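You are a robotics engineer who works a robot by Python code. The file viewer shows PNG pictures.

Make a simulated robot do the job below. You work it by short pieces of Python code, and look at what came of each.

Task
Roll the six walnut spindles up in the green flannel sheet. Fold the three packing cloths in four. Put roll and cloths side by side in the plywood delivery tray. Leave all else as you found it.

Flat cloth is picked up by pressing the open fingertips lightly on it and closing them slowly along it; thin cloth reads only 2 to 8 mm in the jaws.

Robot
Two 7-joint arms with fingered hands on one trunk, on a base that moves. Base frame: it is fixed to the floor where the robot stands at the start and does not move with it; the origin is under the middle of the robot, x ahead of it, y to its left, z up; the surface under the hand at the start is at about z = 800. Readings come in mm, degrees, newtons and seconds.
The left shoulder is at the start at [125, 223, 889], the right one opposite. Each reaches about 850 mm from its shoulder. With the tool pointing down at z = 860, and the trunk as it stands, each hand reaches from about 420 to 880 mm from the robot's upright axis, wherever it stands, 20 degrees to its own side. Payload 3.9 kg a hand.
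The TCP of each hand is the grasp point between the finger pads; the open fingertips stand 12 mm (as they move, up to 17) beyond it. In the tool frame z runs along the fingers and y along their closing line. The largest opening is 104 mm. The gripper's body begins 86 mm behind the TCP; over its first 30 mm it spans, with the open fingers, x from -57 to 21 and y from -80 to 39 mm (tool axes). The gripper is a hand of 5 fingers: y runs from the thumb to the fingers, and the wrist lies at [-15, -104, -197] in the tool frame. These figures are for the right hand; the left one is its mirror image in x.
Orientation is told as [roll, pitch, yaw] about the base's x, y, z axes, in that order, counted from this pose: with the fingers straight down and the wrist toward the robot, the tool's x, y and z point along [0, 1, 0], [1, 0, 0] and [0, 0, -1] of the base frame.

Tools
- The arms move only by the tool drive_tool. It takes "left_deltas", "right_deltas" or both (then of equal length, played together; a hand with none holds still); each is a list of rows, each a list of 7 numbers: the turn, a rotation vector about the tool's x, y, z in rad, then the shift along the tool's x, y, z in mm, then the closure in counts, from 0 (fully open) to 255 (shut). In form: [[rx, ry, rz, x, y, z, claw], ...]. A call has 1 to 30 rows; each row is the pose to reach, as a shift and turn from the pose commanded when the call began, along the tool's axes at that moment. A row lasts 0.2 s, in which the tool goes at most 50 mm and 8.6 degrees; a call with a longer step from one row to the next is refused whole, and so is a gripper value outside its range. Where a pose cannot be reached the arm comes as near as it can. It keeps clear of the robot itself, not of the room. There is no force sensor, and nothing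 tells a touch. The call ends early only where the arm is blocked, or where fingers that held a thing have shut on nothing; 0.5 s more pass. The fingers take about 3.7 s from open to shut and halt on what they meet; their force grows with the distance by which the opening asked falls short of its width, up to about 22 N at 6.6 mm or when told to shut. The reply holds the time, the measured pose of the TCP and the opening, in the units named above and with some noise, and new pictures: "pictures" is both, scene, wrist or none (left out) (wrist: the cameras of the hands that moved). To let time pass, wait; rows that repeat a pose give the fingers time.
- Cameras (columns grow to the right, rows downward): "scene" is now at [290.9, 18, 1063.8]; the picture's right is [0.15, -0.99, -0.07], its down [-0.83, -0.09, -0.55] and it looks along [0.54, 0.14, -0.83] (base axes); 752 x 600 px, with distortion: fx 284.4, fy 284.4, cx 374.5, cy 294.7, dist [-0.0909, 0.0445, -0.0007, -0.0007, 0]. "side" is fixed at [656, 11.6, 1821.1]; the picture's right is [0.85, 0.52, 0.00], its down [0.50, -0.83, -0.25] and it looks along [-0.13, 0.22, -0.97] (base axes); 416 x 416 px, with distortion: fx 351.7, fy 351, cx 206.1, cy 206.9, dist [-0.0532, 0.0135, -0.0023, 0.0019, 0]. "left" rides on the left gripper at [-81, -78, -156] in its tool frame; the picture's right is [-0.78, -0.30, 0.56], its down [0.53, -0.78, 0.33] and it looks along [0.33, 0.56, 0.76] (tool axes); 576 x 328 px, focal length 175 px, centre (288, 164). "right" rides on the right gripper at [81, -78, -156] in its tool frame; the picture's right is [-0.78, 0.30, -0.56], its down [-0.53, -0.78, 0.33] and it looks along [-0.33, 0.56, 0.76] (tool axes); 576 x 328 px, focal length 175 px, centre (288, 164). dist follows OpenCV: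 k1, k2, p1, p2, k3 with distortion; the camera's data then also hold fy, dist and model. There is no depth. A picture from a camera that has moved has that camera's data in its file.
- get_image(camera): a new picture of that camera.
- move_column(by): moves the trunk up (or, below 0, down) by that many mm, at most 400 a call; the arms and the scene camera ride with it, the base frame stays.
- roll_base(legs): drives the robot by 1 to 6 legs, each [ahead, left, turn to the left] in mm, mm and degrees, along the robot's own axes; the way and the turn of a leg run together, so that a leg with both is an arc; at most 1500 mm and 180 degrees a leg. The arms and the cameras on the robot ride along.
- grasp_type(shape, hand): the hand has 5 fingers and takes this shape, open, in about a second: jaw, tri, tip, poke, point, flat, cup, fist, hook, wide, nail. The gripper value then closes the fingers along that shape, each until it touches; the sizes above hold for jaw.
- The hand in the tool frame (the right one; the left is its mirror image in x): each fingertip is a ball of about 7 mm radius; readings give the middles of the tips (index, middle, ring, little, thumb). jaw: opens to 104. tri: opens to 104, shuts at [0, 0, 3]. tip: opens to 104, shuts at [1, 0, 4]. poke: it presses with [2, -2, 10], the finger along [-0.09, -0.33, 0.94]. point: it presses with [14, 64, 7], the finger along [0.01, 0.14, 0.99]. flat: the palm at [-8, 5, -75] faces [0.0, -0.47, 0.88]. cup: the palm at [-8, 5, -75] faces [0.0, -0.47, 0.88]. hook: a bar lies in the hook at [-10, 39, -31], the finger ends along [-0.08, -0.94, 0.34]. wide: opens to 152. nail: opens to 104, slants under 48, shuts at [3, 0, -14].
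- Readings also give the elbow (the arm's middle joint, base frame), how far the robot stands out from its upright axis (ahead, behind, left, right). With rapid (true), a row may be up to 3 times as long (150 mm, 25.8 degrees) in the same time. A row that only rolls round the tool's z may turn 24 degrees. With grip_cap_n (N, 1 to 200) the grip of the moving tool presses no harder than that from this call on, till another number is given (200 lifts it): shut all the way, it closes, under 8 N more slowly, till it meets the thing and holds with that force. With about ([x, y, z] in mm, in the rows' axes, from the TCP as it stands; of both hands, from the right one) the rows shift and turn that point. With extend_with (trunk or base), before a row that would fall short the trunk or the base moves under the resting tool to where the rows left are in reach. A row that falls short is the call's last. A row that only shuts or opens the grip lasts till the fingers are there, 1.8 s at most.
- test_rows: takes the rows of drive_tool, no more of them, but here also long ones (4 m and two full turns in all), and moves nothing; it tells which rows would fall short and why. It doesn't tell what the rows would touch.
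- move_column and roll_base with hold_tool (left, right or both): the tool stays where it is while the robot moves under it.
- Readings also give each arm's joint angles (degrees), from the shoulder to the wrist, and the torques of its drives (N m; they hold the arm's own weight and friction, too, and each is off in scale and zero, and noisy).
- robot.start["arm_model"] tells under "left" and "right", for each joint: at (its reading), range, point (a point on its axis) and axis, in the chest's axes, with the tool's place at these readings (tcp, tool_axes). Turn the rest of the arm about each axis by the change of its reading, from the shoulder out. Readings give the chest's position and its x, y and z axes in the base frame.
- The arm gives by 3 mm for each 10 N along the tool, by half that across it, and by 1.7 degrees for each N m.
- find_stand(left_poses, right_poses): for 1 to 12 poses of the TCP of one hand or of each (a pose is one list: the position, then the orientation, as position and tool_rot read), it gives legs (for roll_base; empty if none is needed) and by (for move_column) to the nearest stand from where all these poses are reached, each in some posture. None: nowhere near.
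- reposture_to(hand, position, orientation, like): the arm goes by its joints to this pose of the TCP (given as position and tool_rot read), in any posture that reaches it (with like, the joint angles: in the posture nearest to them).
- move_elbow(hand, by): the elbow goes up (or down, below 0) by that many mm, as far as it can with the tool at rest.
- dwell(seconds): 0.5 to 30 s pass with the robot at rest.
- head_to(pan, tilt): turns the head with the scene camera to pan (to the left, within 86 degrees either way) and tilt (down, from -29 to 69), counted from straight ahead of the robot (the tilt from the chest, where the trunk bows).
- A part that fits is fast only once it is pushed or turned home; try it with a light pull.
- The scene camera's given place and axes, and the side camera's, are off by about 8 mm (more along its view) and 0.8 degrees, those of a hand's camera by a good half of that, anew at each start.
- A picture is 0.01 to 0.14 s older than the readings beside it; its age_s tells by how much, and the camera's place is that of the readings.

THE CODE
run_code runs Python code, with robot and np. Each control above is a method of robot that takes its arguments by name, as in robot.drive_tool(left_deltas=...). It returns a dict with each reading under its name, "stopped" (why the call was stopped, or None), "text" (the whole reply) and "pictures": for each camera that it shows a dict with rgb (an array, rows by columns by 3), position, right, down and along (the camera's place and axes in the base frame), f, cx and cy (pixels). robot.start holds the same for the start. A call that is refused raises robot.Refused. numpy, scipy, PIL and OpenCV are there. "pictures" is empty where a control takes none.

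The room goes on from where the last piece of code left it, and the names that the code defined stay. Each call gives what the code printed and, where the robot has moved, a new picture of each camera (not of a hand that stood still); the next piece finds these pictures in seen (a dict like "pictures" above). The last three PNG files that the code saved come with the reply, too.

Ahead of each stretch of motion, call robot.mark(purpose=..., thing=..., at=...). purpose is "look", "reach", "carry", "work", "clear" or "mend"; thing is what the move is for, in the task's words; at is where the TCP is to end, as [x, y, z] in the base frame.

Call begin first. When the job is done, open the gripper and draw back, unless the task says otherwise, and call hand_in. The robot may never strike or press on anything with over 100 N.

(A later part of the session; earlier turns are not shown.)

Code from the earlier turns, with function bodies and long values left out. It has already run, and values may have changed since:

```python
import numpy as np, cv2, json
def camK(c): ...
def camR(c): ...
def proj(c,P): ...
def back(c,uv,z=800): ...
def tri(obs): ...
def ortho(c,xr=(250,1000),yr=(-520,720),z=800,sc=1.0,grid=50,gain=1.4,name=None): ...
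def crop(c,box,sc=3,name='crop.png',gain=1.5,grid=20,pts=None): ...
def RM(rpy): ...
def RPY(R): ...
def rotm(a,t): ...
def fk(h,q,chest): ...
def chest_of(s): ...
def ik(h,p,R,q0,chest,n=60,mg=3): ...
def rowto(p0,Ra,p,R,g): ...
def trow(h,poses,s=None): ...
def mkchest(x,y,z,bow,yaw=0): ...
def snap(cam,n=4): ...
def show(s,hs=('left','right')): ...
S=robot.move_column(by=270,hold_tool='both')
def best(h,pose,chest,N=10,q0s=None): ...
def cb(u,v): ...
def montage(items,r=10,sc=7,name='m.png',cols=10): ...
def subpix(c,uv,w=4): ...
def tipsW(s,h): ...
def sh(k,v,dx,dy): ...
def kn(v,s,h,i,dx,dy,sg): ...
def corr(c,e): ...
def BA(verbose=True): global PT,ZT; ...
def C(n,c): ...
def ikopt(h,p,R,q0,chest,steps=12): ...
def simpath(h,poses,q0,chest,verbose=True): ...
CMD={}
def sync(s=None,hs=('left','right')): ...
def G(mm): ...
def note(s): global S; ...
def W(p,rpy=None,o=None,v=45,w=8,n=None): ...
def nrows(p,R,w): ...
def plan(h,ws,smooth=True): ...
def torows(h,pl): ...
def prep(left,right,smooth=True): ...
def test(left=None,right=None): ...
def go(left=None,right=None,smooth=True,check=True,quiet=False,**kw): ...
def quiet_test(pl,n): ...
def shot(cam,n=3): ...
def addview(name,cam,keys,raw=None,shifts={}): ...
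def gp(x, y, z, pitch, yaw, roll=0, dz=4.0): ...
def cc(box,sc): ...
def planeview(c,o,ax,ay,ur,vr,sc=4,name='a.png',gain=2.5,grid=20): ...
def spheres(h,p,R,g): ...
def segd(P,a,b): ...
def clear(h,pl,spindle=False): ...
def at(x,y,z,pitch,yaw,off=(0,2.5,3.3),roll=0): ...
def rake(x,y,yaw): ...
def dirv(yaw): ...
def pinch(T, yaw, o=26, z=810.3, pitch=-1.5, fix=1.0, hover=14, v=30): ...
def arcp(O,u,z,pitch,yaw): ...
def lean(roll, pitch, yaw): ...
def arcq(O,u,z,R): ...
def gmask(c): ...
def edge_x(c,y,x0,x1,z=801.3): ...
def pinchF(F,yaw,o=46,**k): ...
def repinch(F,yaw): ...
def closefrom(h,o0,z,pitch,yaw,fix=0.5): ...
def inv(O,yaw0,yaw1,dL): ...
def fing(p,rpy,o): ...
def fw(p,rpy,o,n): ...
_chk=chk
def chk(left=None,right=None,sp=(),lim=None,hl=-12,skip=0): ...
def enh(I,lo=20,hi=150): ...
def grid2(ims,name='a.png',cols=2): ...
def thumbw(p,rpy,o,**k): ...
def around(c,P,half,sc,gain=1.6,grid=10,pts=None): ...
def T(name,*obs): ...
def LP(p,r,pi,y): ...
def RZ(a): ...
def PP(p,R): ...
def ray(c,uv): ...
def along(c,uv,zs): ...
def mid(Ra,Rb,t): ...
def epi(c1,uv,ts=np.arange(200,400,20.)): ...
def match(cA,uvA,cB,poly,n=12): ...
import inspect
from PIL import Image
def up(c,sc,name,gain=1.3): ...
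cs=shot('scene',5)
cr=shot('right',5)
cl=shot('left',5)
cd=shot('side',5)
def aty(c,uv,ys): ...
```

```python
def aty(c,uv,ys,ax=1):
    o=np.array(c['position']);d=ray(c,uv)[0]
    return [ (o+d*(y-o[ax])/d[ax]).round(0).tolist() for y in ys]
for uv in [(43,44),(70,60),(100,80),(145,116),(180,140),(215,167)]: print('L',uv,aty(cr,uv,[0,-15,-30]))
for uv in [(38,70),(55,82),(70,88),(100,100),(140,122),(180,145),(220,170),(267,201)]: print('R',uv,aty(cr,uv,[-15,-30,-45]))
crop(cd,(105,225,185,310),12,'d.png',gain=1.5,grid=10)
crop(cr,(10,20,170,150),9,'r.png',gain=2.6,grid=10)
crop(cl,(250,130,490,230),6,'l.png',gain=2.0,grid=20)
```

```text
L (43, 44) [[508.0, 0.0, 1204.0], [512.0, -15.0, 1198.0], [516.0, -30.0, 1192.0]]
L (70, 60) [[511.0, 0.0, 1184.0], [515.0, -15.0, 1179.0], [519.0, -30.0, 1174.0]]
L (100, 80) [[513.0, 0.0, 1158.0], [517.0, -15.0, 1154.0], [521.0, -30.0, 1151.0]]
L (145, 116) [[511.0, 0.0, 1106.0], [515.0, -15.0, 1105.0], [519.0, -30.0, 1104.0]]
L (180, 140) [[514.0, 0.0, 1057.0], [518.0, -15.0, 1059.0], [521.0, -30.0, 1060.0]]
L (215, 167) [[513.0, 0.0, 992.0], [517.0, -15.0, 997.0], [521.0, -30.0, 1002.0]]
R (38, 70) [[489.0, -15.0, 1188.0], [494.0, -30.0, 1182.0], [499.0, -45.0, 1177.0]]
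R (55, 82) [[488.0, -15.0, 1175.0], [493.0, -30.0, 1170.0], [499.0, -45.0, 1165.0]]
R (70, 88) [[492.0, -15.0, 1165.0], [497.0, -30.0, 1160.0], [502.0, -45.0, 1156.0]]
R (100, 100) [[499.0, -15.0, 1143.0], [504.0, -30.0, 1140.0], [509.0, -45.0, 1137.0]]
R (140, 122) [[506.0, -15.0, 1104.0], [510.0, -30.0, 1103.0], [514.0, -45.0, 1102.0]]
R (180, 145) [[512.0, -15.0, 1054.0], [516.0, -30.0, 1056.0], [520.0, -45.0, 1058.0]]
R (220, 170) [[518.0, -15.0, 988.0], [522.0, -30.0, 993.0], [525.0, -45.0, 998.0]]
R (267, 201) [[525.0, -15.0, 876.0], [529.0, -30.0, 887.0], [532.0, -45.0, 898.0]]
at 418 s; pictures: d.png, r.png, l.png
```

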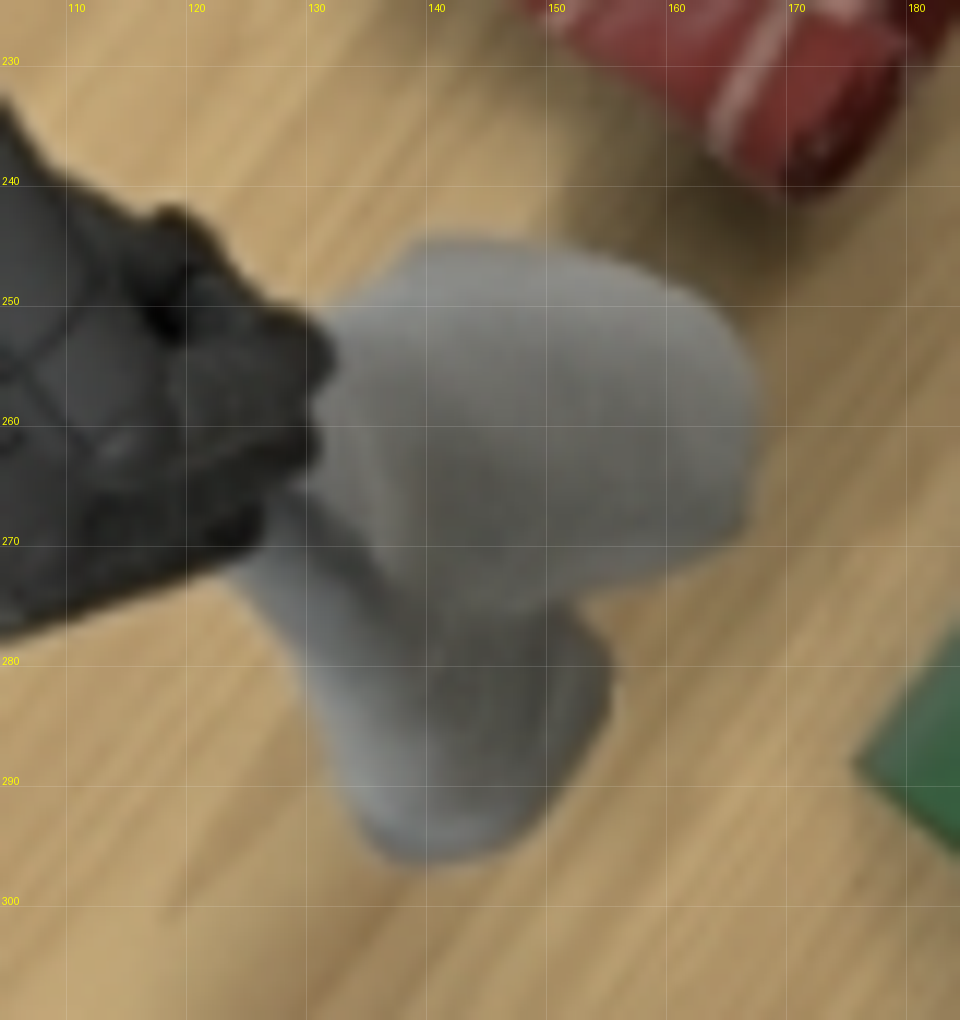

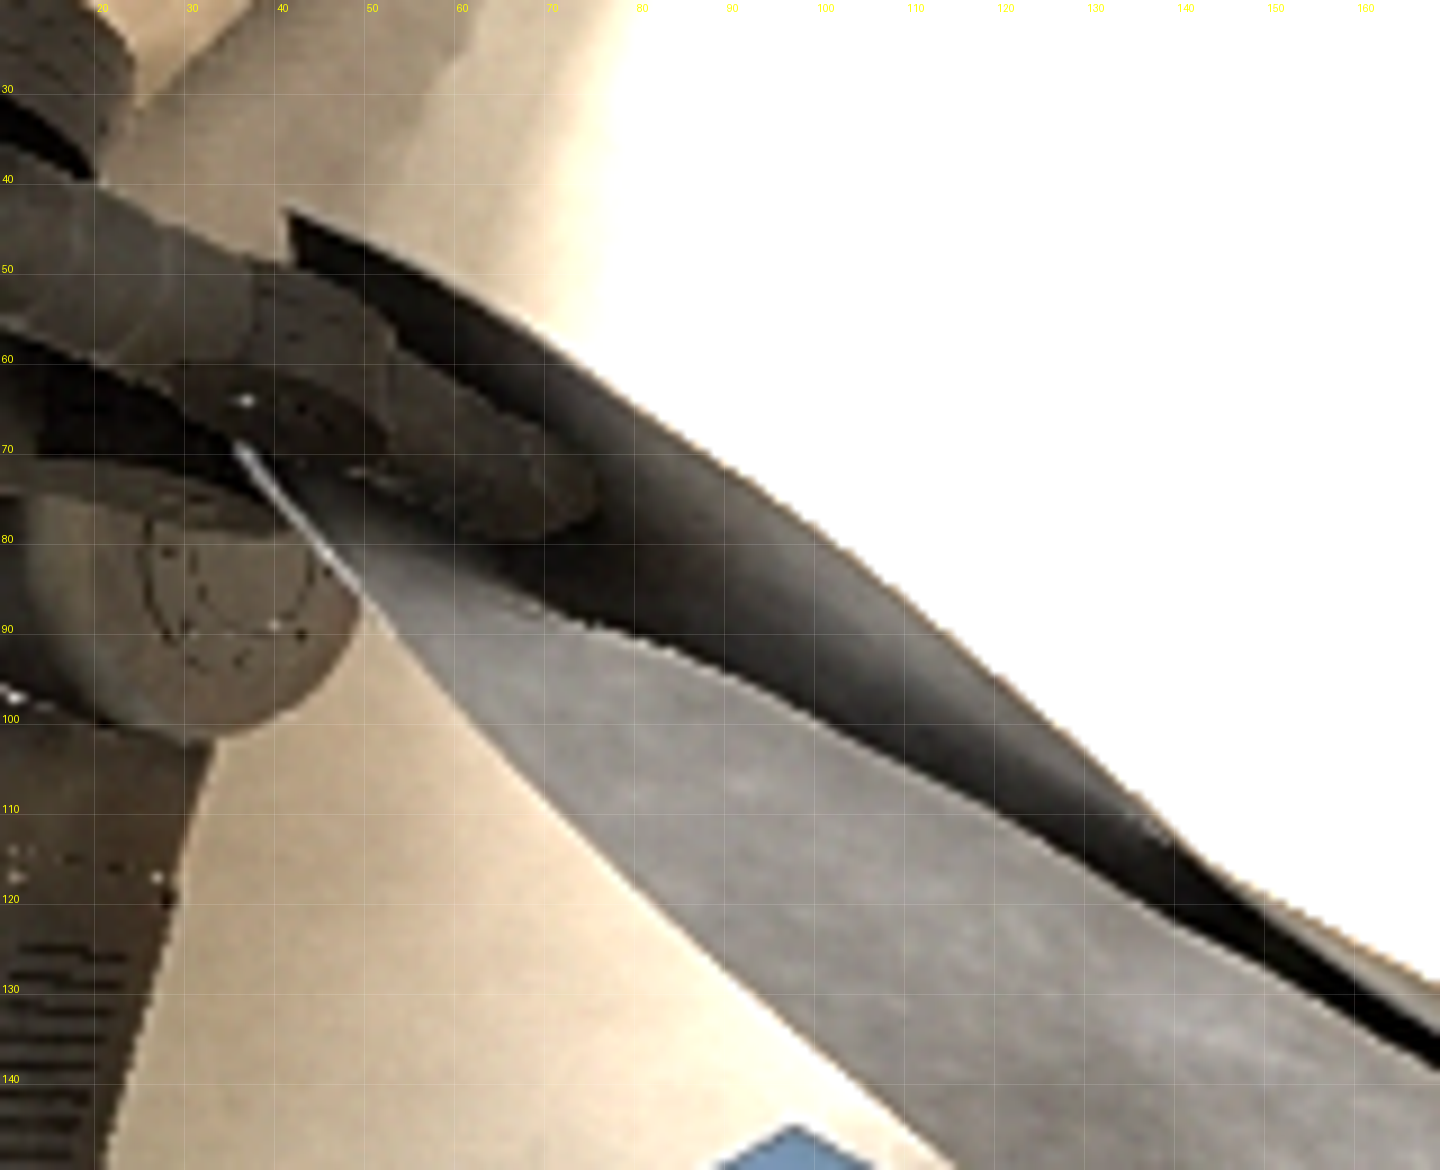

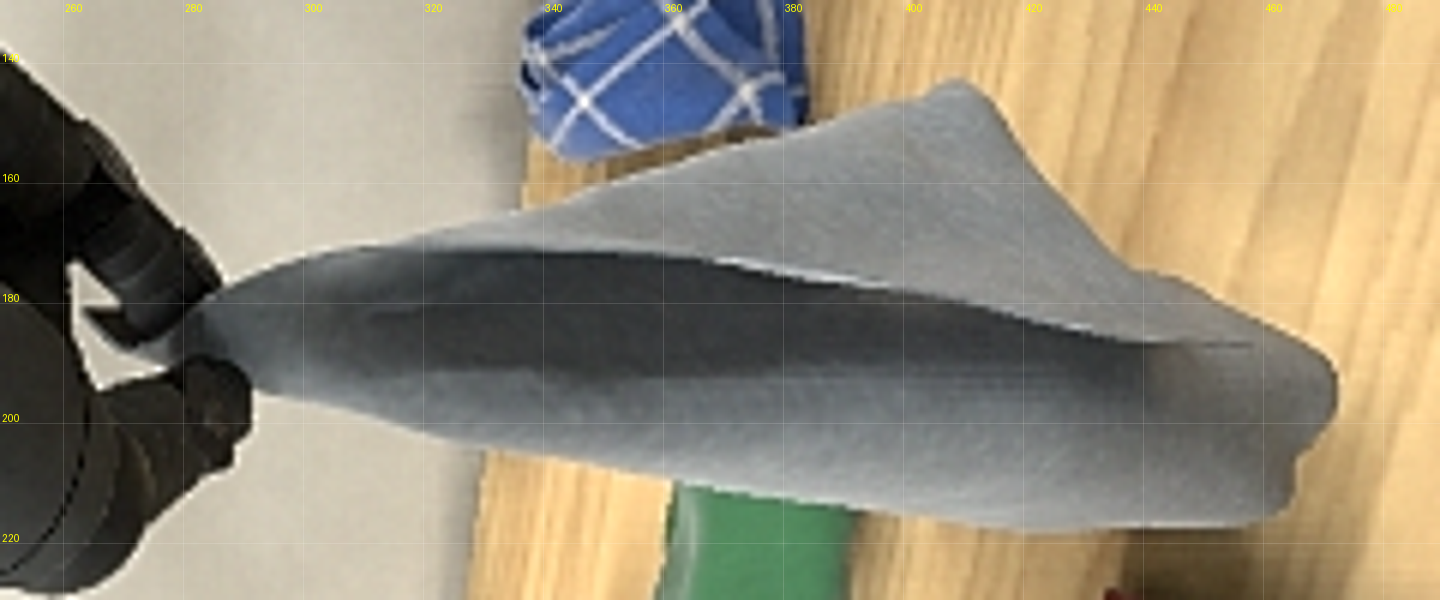

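```python
for uv in [(37,69),(50,86),(70,108),(100,135),(130,161),(160,186),(185,207),(197,218),(210,213),(245,214),(267,201),(266,228),(245,232),(222,215)]:
    print(uv,aty(cr,uv,[15,0,-15,-30,-45,-60]))
o=np.array(cr['position']);d=ray(cr,(197,218))[0]
P=np.array([o+d*(y-o[1])/d[1] for y in range(20,-61,-10)])
print(P.round(0)); print(proj(cl,P).round(0)); print(proj(cs,P).round(0))
a=crop(cl,(340,130,490,230),9,'l.png',gain=2.4,grid=10,pts=P)
b=crop(cs,(335,200,410,295),12,'s.png',gain=2.2,grid=10,pts=P)
c_=crop(cr,(160,160,280,245),12,'r.png',gain=2.2,grid=10)
```

```text
(37, 69) [[478.0, 15.0, 1199.0], [484.0, 0.0, 1194.0], [489.0, -15.0, 1188.0], [494.0, -30.0, 1183.0], [499.0, -45.0, 1178.0], [505.0, -60.0, 1172.0]]
(50, 86) [[470.0, 15.0, 1184.0], [476.0, 0.0, 1179.0], [482.0, -15.0, 1175.0], [488.0, -30.0, 1170.0], [493.0, -45.0, 1165.0], [499.0, -60.0, 1161.0]]
(70, 108) [[461.0, 15.0, 1161.0], [468.0, 0.0, 1157.0], [474.0, -15.0, 1153.0], [480.0, -30.0, 1150.0], [486.0, -45.0, 1146.0], [492.0, -60.0, 1143.0]]
(100, 135) [[452.0, 15.0, 1124.0], [459.0, 0.0, 1122.0], [465.0, -15.0, 1120.0], [472.0, -30.0, 1118.0], [479.0, -45.0, 1117.0], [485.0, -60.0, 1115.0]]
(130, 161) [[443.0, 15.0, 1080.0], [450.0, 0.0, 1080.0], [457.0, -15.0, 1081.0], [464.0, -30.0, 1081.0], [471.0, -45.0, 1081.0], [478.0, -60.0, 1082.0]]
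(160, 186) [[432.0, 15.0, 1027.0], [440.0, 0.0, 1030.0], [447.0, -15.0, 1033.0], [455.0, -30.0, 1036.0], [462.0, -45.0, 1039.0], [470.0, -60.0, 1042.0]]
(185, 207) [[421.0, 15.0, 973.0], [429.0, 0.0, 978.0], [437.0, -15.0, 984.0], [445.0, -30.0, 990.0], [453.0, -45.0, 995.0], [461.0, -60.0, 1001.0]]
(197, 218) [[413.0, 15.0, 941.0], [422.0, 0.0, 948.0], [430.0, -15.0, 955.0], [439.0, -30.0, 962.0], [447.0, -45.0, 970.0], [455.0, -60.0, 977.0]]
(210, 213) [[434.0, 15.0, 930.0], [441.0, 0.0, 937.0], [448.0, -15.0, 945.0], [456.0, -30.0, 953.0], [463.0, -45.0, 960.0], [471.0, -60.0, 968.0]]
(245, 214) [[468.0, 15.0, 870.0], [474.0, 0.0, 880.0], [480.0, -15.0, 891.0], [486.0, -30.0, 902.0], [492.0, -45.0, 912.0], [497.0, -60.0, 923.0]]
(267, 201) [[519.0, 15.0, 853.0], [522.0, 0.0, 864.0], [525.0, -15.0, 876.0], [529.0, -30.0, 887.0], [532.0, -45.0, 898.0], [535.0, -60.0, 910.0]]
(266, 228) [[468.0, 15.0, 799.0], [473.0, 0.0, 813.0], [479.0, -15.0, 827.0], [485.0, -30.0, 841.0], [491.0, -45.0, 855.0], [497.0, -60.0, 869.0]]
(245, 232) [[435.0, 15.0, 835.0], [442.0, 0.0, 848.0], [450.0, -15.0, 860.0], [457.0, -30.0, 872.0], [464.0, -45.0, 884.0], [472.0, -60.0, 897.0]]
(222, 215) [[442.0, 15.0, 908.0], [449.0, 0.0, 916.0], [456.0, -15.0, 925.0], [463.0, -30.0, 934.0], [470.0, -45.0, 943.0], [477.0, -60.0, 951.0]]
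[[410.  20. 939.]
 [416.  10. 944.]
 [422.   0. 948.]
 [427. -10. 953.]
 [433. -20. 958.]
 [439. -30. 962.]
 [444. -40. 967.]
 [450. -50. 972.]
 [455. -60. 977.]]
[[479. 214.]
 [473. 205.]
 [467. 197.]
 [461. 189.]
 [455. 181.]
 [449. 173.]
 [444. 165.]
 [438. 157.]
 [433. 150.]]
[[359. 277.]
 [365. 273.]
 [370. 269.]
 [375. 265.]
 [381. 261.]
 [386. 257.]
 [392. 253.]
 [397. 249.]
 [402. 245.]]
at 418 s; pictures: l.png, s.png, r.png
```

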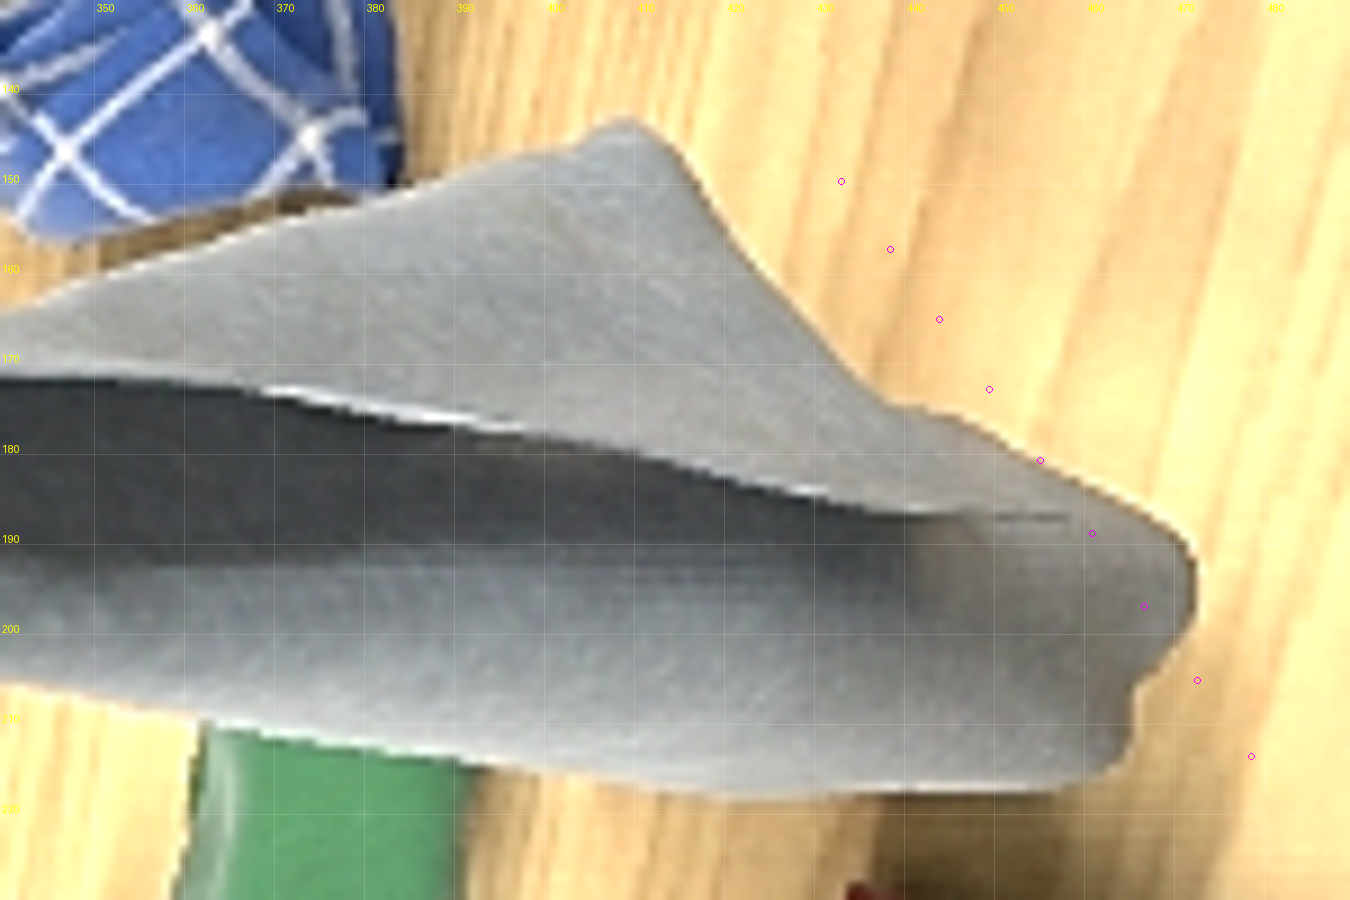

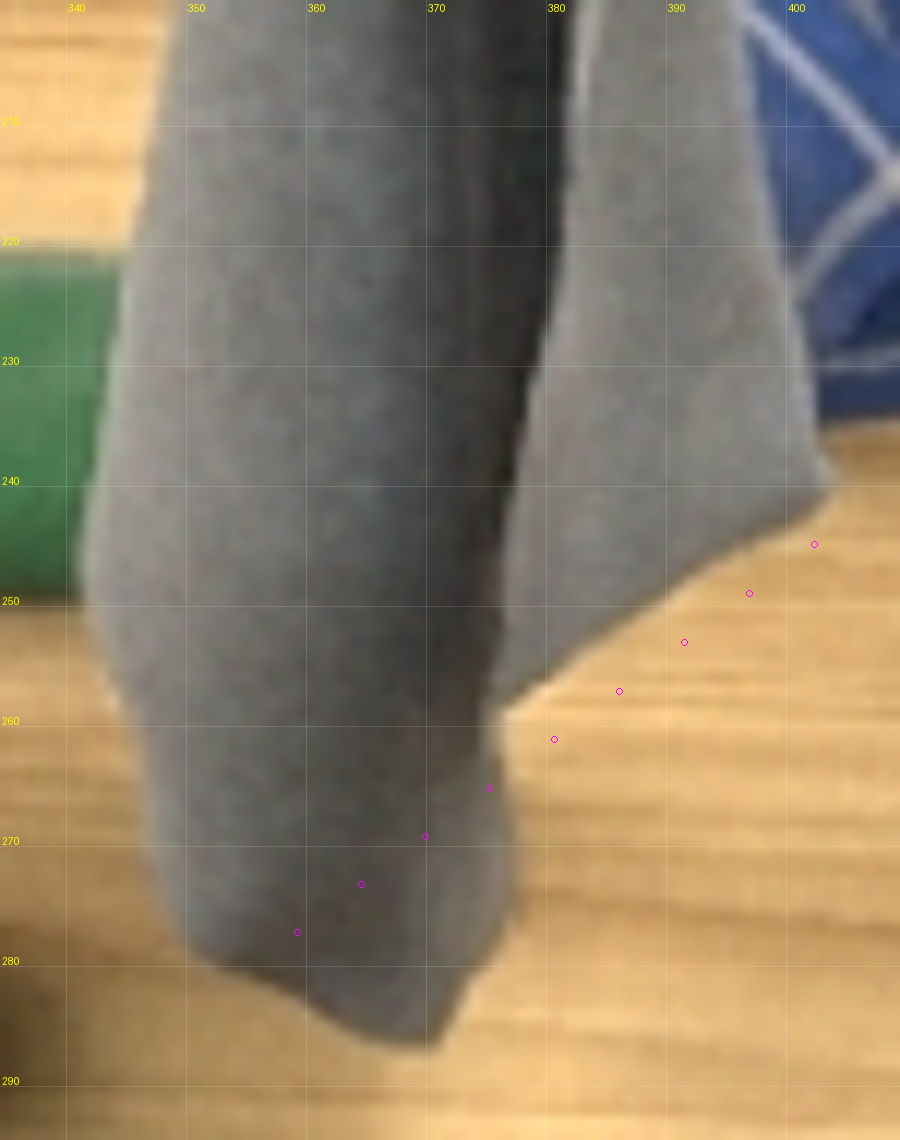

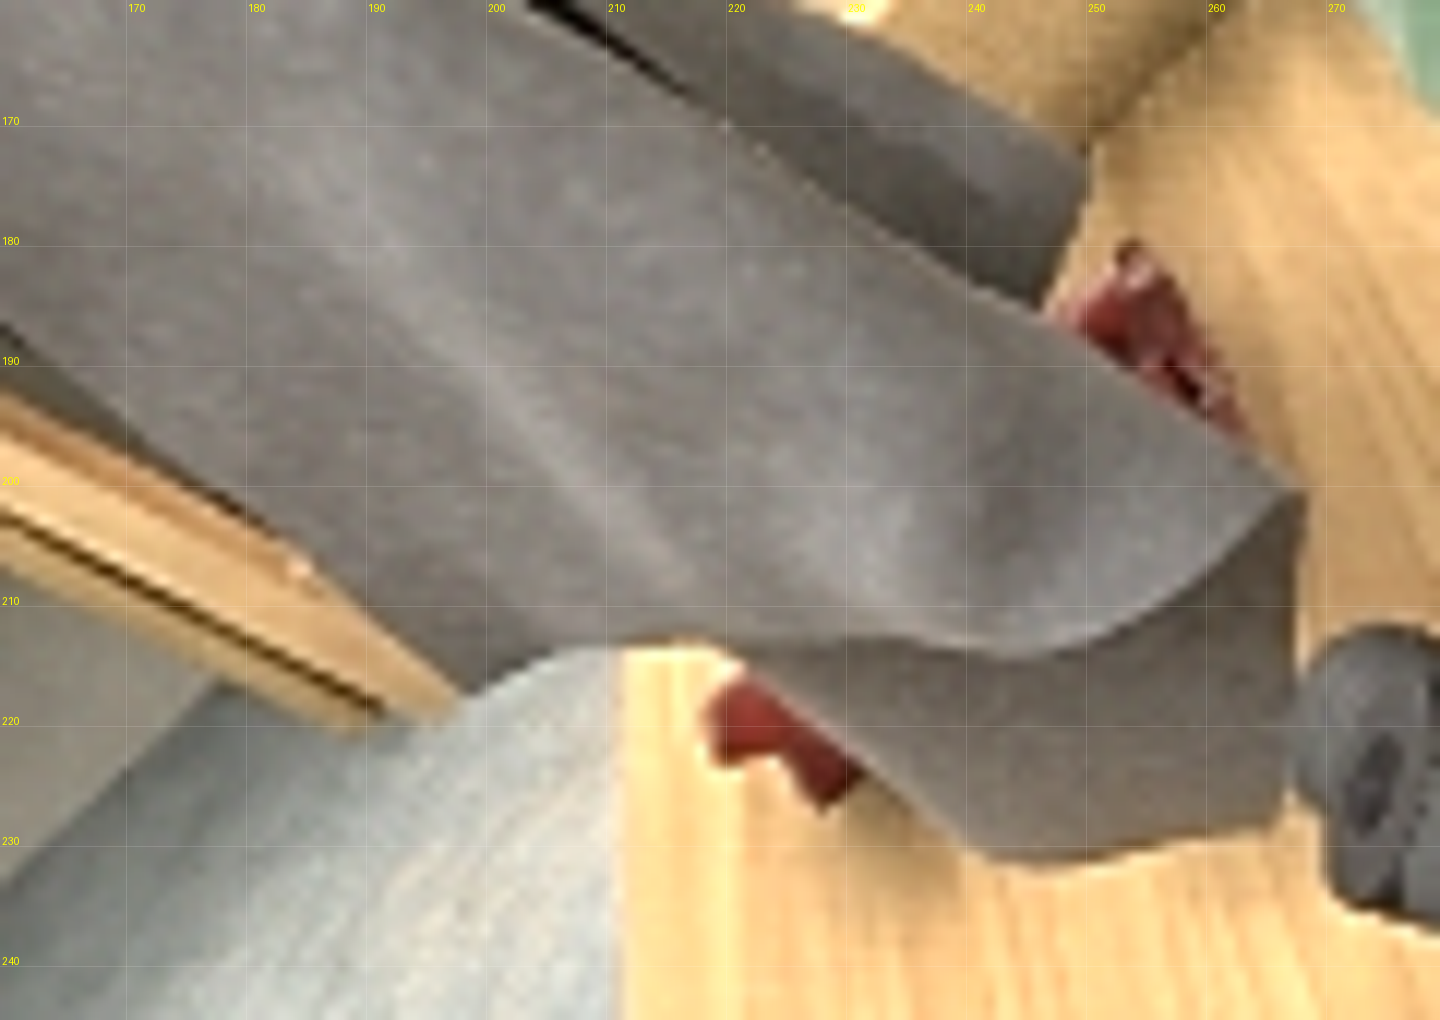

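```python
print(T('C2',(cr,(197,218)),(cl,(457,187))))
robot.mark(purpose='reach',thing='grey packing cloth, second corner',at=[497,-62,968])
s=robot.grasp_type(shape='jaw',hand='right');note(s);CMD['right'][2]=0
L=[W([495,0,1185],RZ(32)@lean(30,0,0),w=6)]
R_=[W([505,-135,975],RZ(5)@lean(74,0,0),o=30,v=25,w=6)]
ok=chk(L,R_);print(ok)
if ok: s=go(L,R_)
cs=shot('scene',4); cr=shot('right',4); cl=shot('left',4); cd=shot('side',4)
crop(cs,(320,90,460,300),6,'s.png',gain=1.8,grid=20)
crop(cr,(100,60,360,280),5,'r.png',gain=1.8,grid=20)
up(cl,2.5,'l.png',1.6)
```

```text
C2 [429.9 -12.4 954.8] [1.2, 1.2]
[429.88505874 -12.35729476 954.77680968]
left {'tray': (408.5, 13), 'wall': (257.9, 13), 'table': (370.9, 13)}
right {'tray': (403.0, 1), 'wall': (151.6, 1), 'table': (120.0, 1)}
hands 148 
13 rows: every row is in reach
True
left t 422.2 [495.4, 0.7, 1186.0] err [0.4 0.7 1. ] [30.0, 0.1, 32.1] open 2.5 q [126, -9, -108, 65, 95, -116, 81] tq [15.77, 4.73, 4.31, -3.76, -0.83, -0.37, 0.1]
right t 422.2 [505.3, -134.7, 975.6] err [0.3 0.3 0.6] [73.9, -0.1, 5.1] open 28.3 q [40, 60, -57, 103, 136, -20, 5] tq [16.26, 5.89, 6.14, 4.13, 0.24, 0.46, -0.19]
at 424 s; pictures: scene, right, left, side, s.png, r.png, l.png
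```

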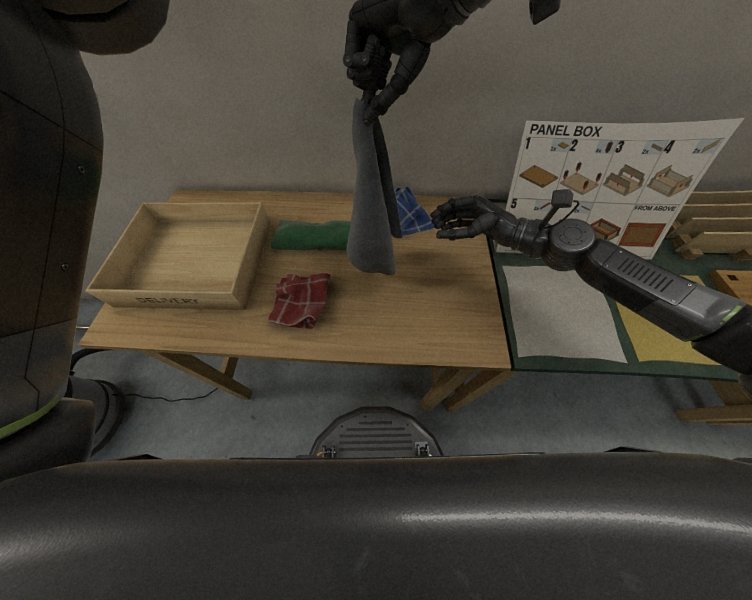

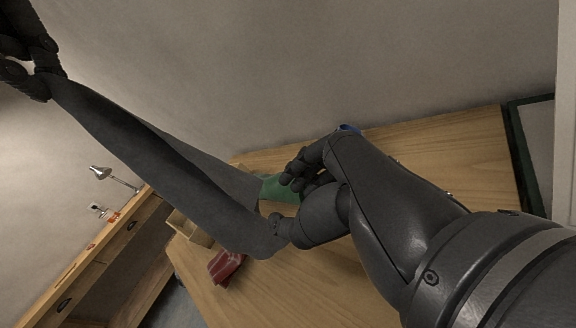

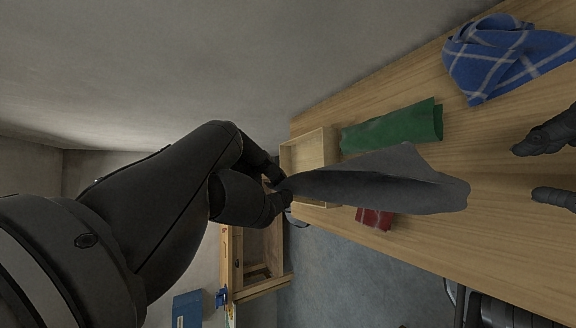

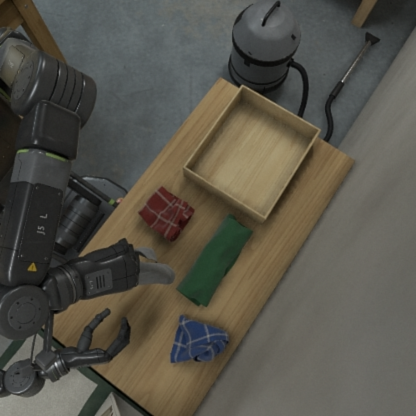

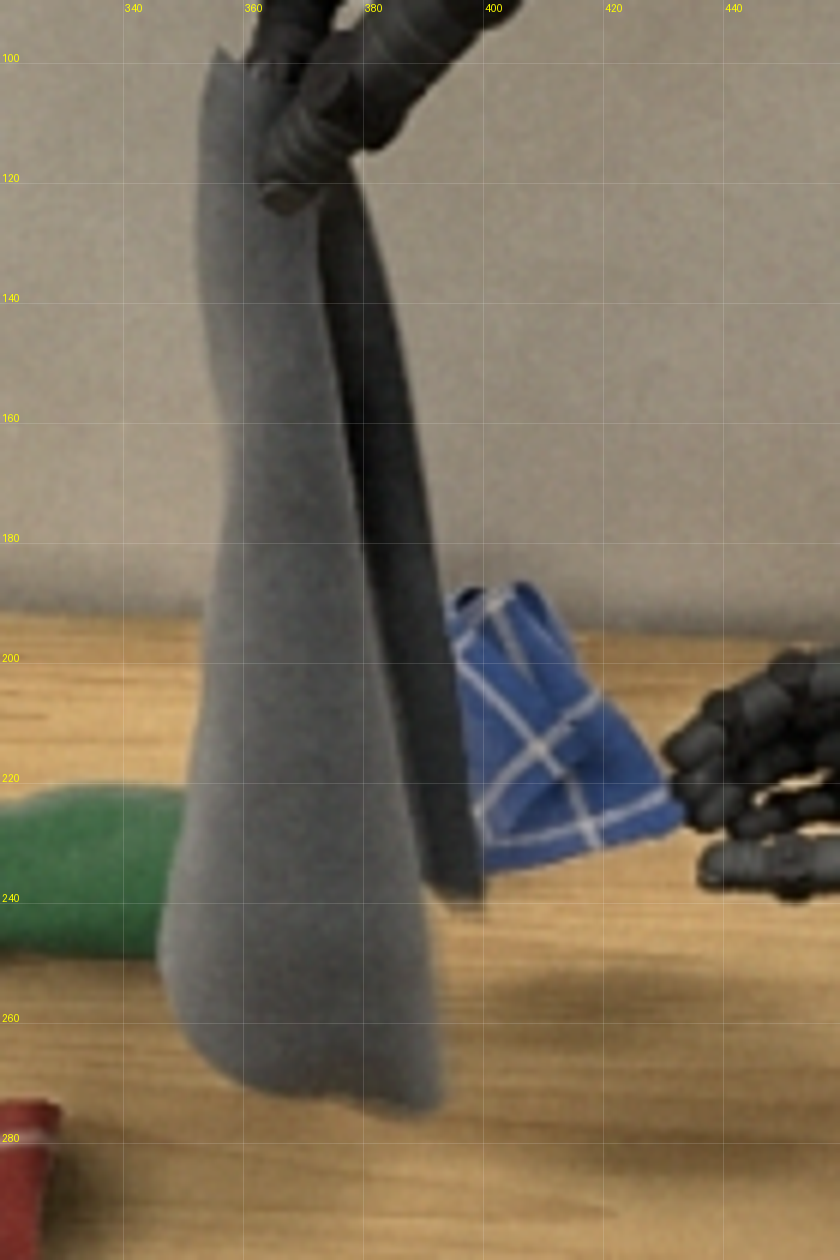

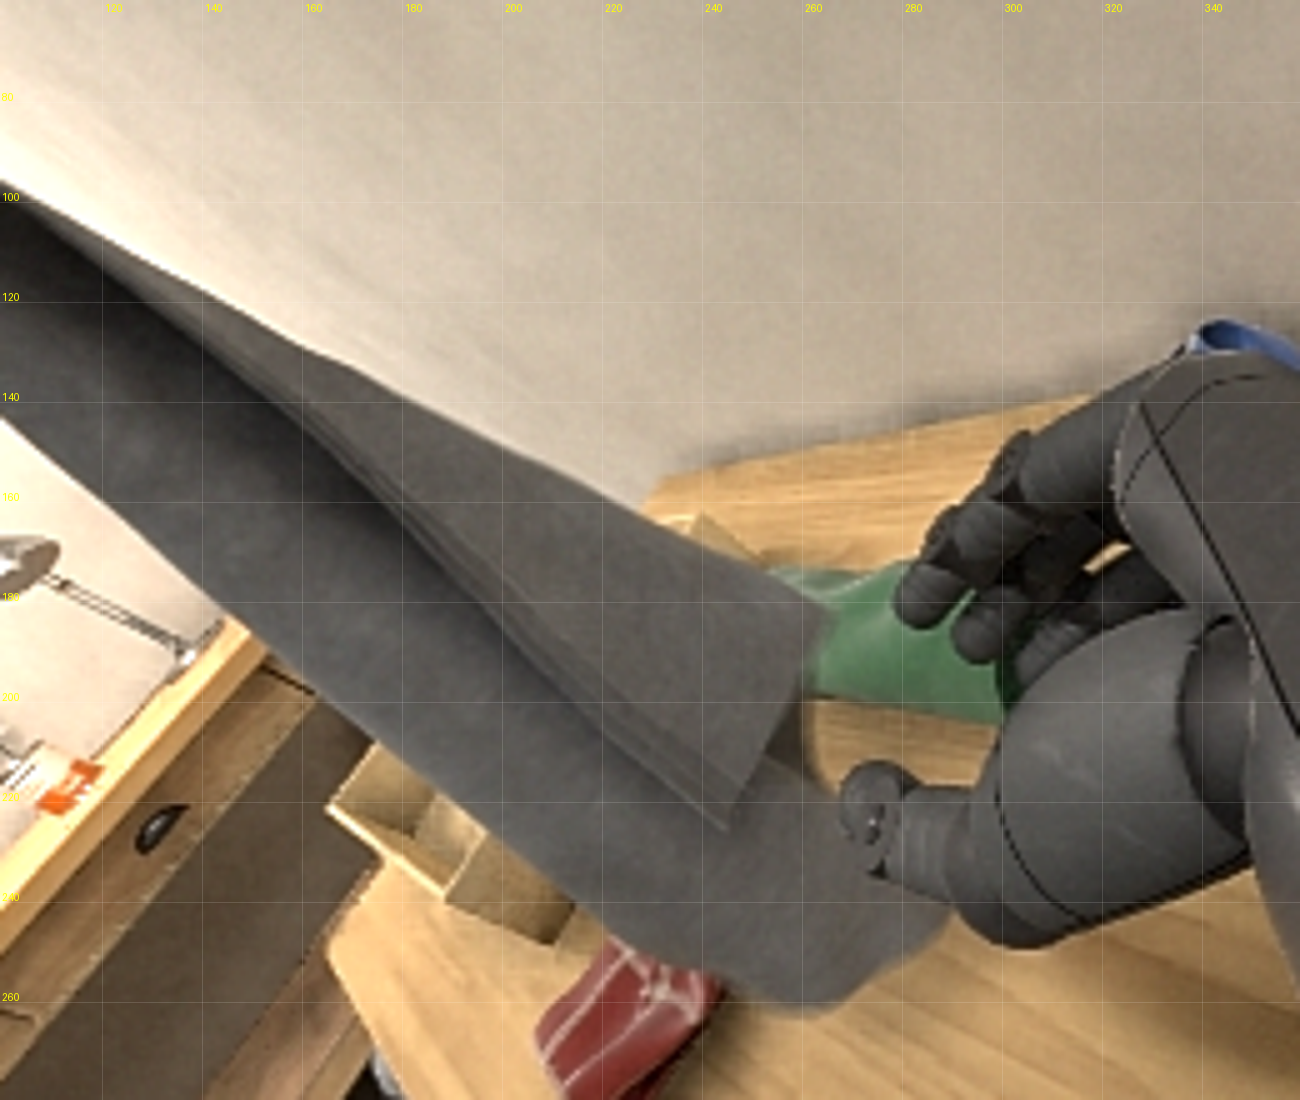

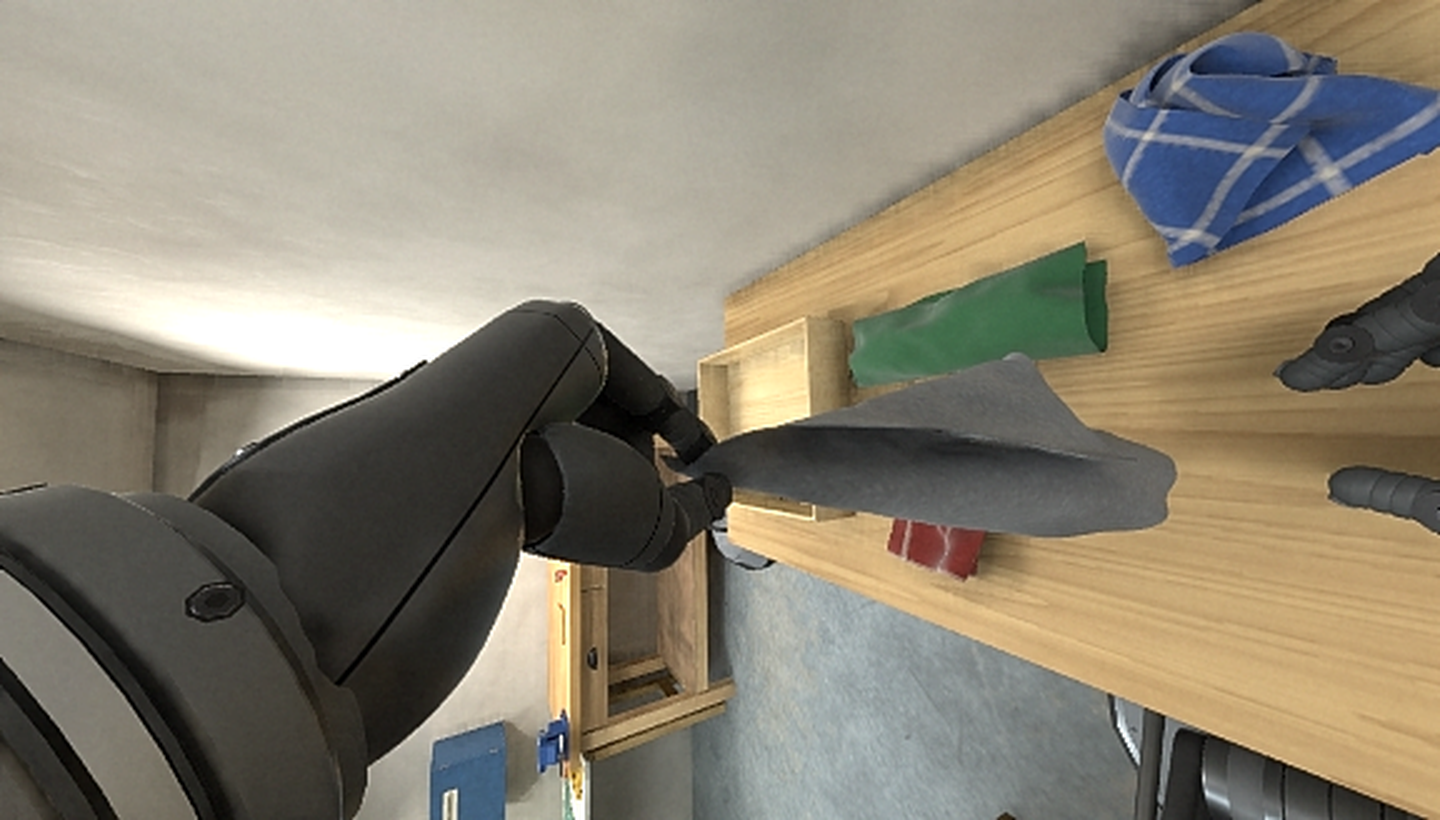

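```python
cs=shot('scene',4); cr=shot('right',4); cl=shot('left',4)
a=crop(cs,(365,205,445,255),9,None,gain=2.2,grid=10)
b=crop(cr,(205,165,305,245),7,None,gain=2.4,grid=10)
c_=crop(cl,(400,150,480,210),9,None,gain=2.2,grid=10)
grid2([a,b,c_],'g.png')
```

```text
at 424 s; pictures: g.png
```

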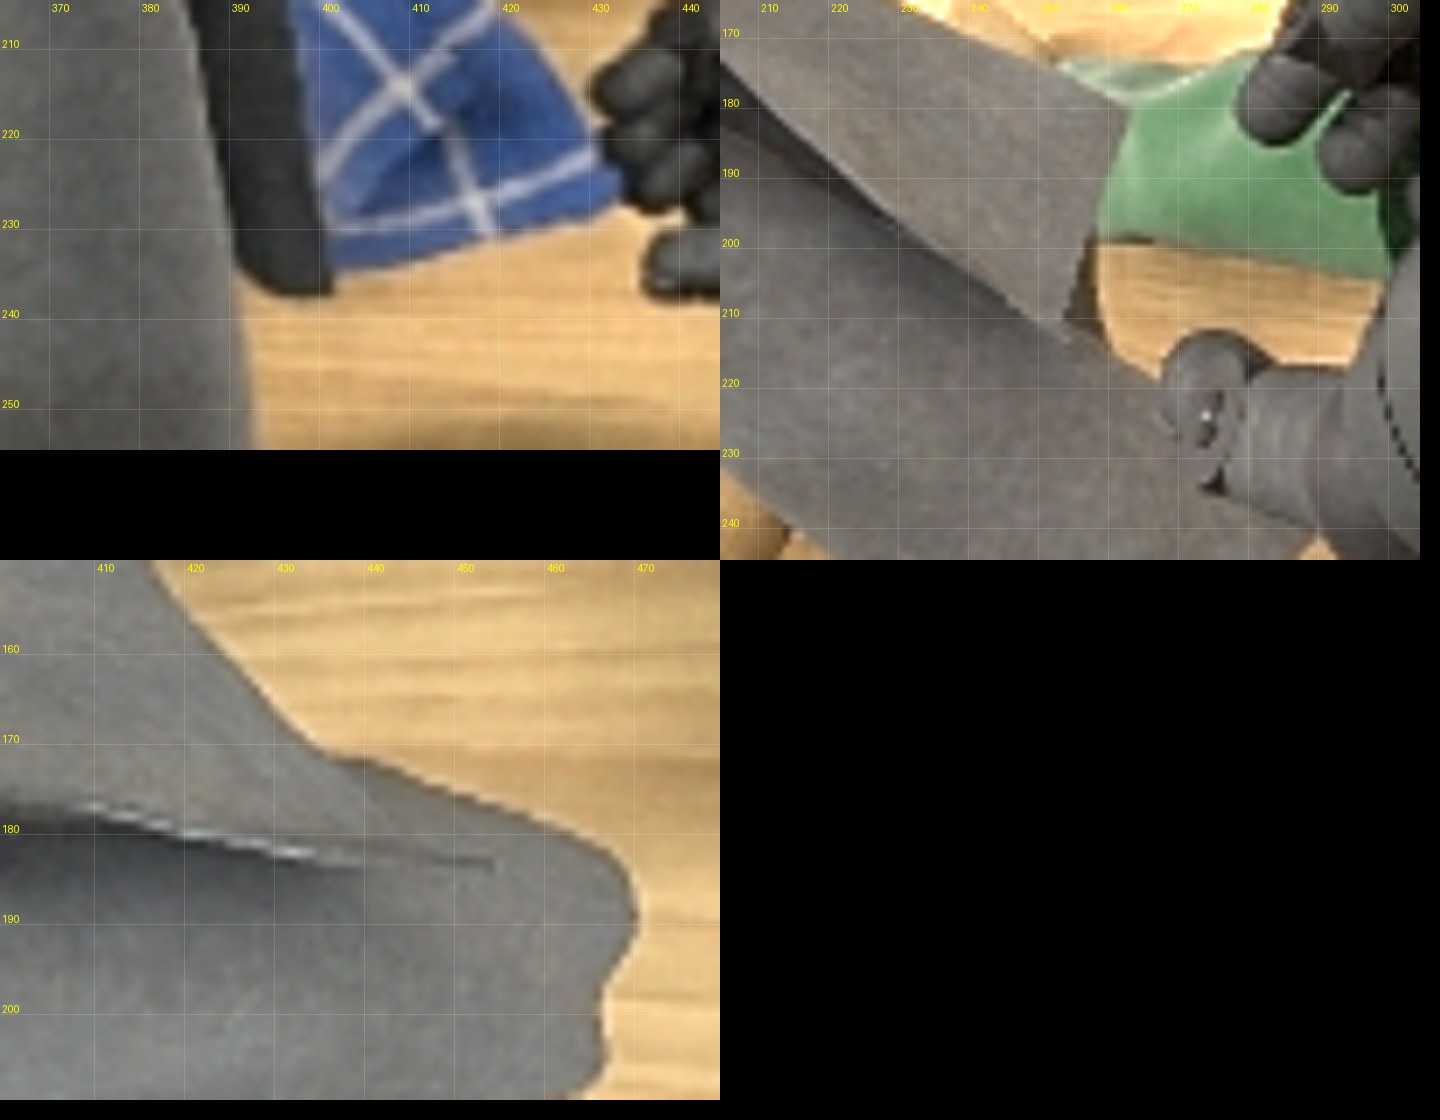

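```python
c2=T('C2',(cr,(254.5,213.5)),(cl,(454.5,183.5)),(cs,(401.5,237)))
c2b=T('C2 rs',(cr,(254.5,213.5)),(cs,(401.5,237)))
c2c=T('C2 rl',(cr,(254.5,213.5)),(cl,(454.5,183.5)))
c2d=T('C2 sl',(cs,(401.5,237)),(cl,(454.5,183.5)))
print(match(cs,(400,220),cr,[(253,212),(230,195),(210,178),(180,155)]))
print(match(cs,(398,200),cr,[(253,212),(230,195),(210,178),(180,155)]))
print(match(cs,(391,234),cr,[(254,212),(256,203),(259,192),(263,181)]))
print(match(cs,(396,237.5),cr,[(254,212),(256,203),(259,192),(263,181)]))
print(tipsW(S,'right').round(0))
print(proj(cs,tipsW(S,'right')).round(0),proj(cr,tipsW(S,'right')).round(0))
```

```text
C2 [493.5 -63.8 952.6] [3.1, 1.8, 1.6]
C2 rs [491.9 -64.3 953.7] [2.1, 2.1]
C2 rl [493.1 -62.  949.6] [2.1, 2.1]
C2 sl [495.2 -63.9 953.1] [0.1, 0.1]
(array([ 494.8,  -57.4, 1000.3]), 0.4, array([226., 192.]))
(array([ 500.4,  -51.2, 1041.9]), 0.1, array([199., 170.]))
(array([511. , -44.3, 944.7]), 0.0, array([256., 202.]))
(array([498.7, -53.6, 947.9]), 0.1, array([255., 209.]))
[[ 526. -127.  981.]
 [ 527. -132.  964.]
 [ 529. -139.  948.]
 [ 532. -155.  938.]
 [ 482. -134.  975.]]
[[434. 215.]
 [434. 221.]
 [436. 226.]
 [443. 228.]
 [440. 234.]] [[284. 178.]
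 [296. 185.]
 [308. 191.]
 [324. 193.]
 [276. 217.]]
at 424 s; pictures: none, as the robot has not moved
```

```python
Rc=RZ(-15)@lean(74,0,0)
pc=np.array([502.5,-49,965.])-Rc[:,2]*3.5
R_=[W([484,-92,970],Rc,v=22,w=6),W(pc,Rc,v=15)]
ok=chk(None,R_);print(ok)
if ok: s=go(None,R_)
cs=shot('scene',3); cr=shot('right',3); cl=shot('left',3)
a=crop(cs,(365,205,445,255),9,None,gain=2.2,grid=10)
b=crop(cr,(225,155,325,235),7,None,gain=2.4,grid=10)
c_=crop(cl,(400,150,480,210),9,None,gain=2.2,grid=10)
grid2([a,b,c_],'g.png')
```

```text
right {'tray': (337.1, 7), 'wall': (251.2, 1), 'table': (119.3, 7)}
hands 160 
7 rows: every row is in reach
True
right t 426.1 [502.1, -51.7, 966.4] err [0.5 0.5 0.4] [73.9, 0.0, -15.0] open 28.4 q [66, 52, -98, 119, 151, 34, 0] tq [16.47, 2.36, 5.9, 3.07, -0.73, 0.35, -0.21]
at 428 s; pictures: scene, right, side, g.png
```

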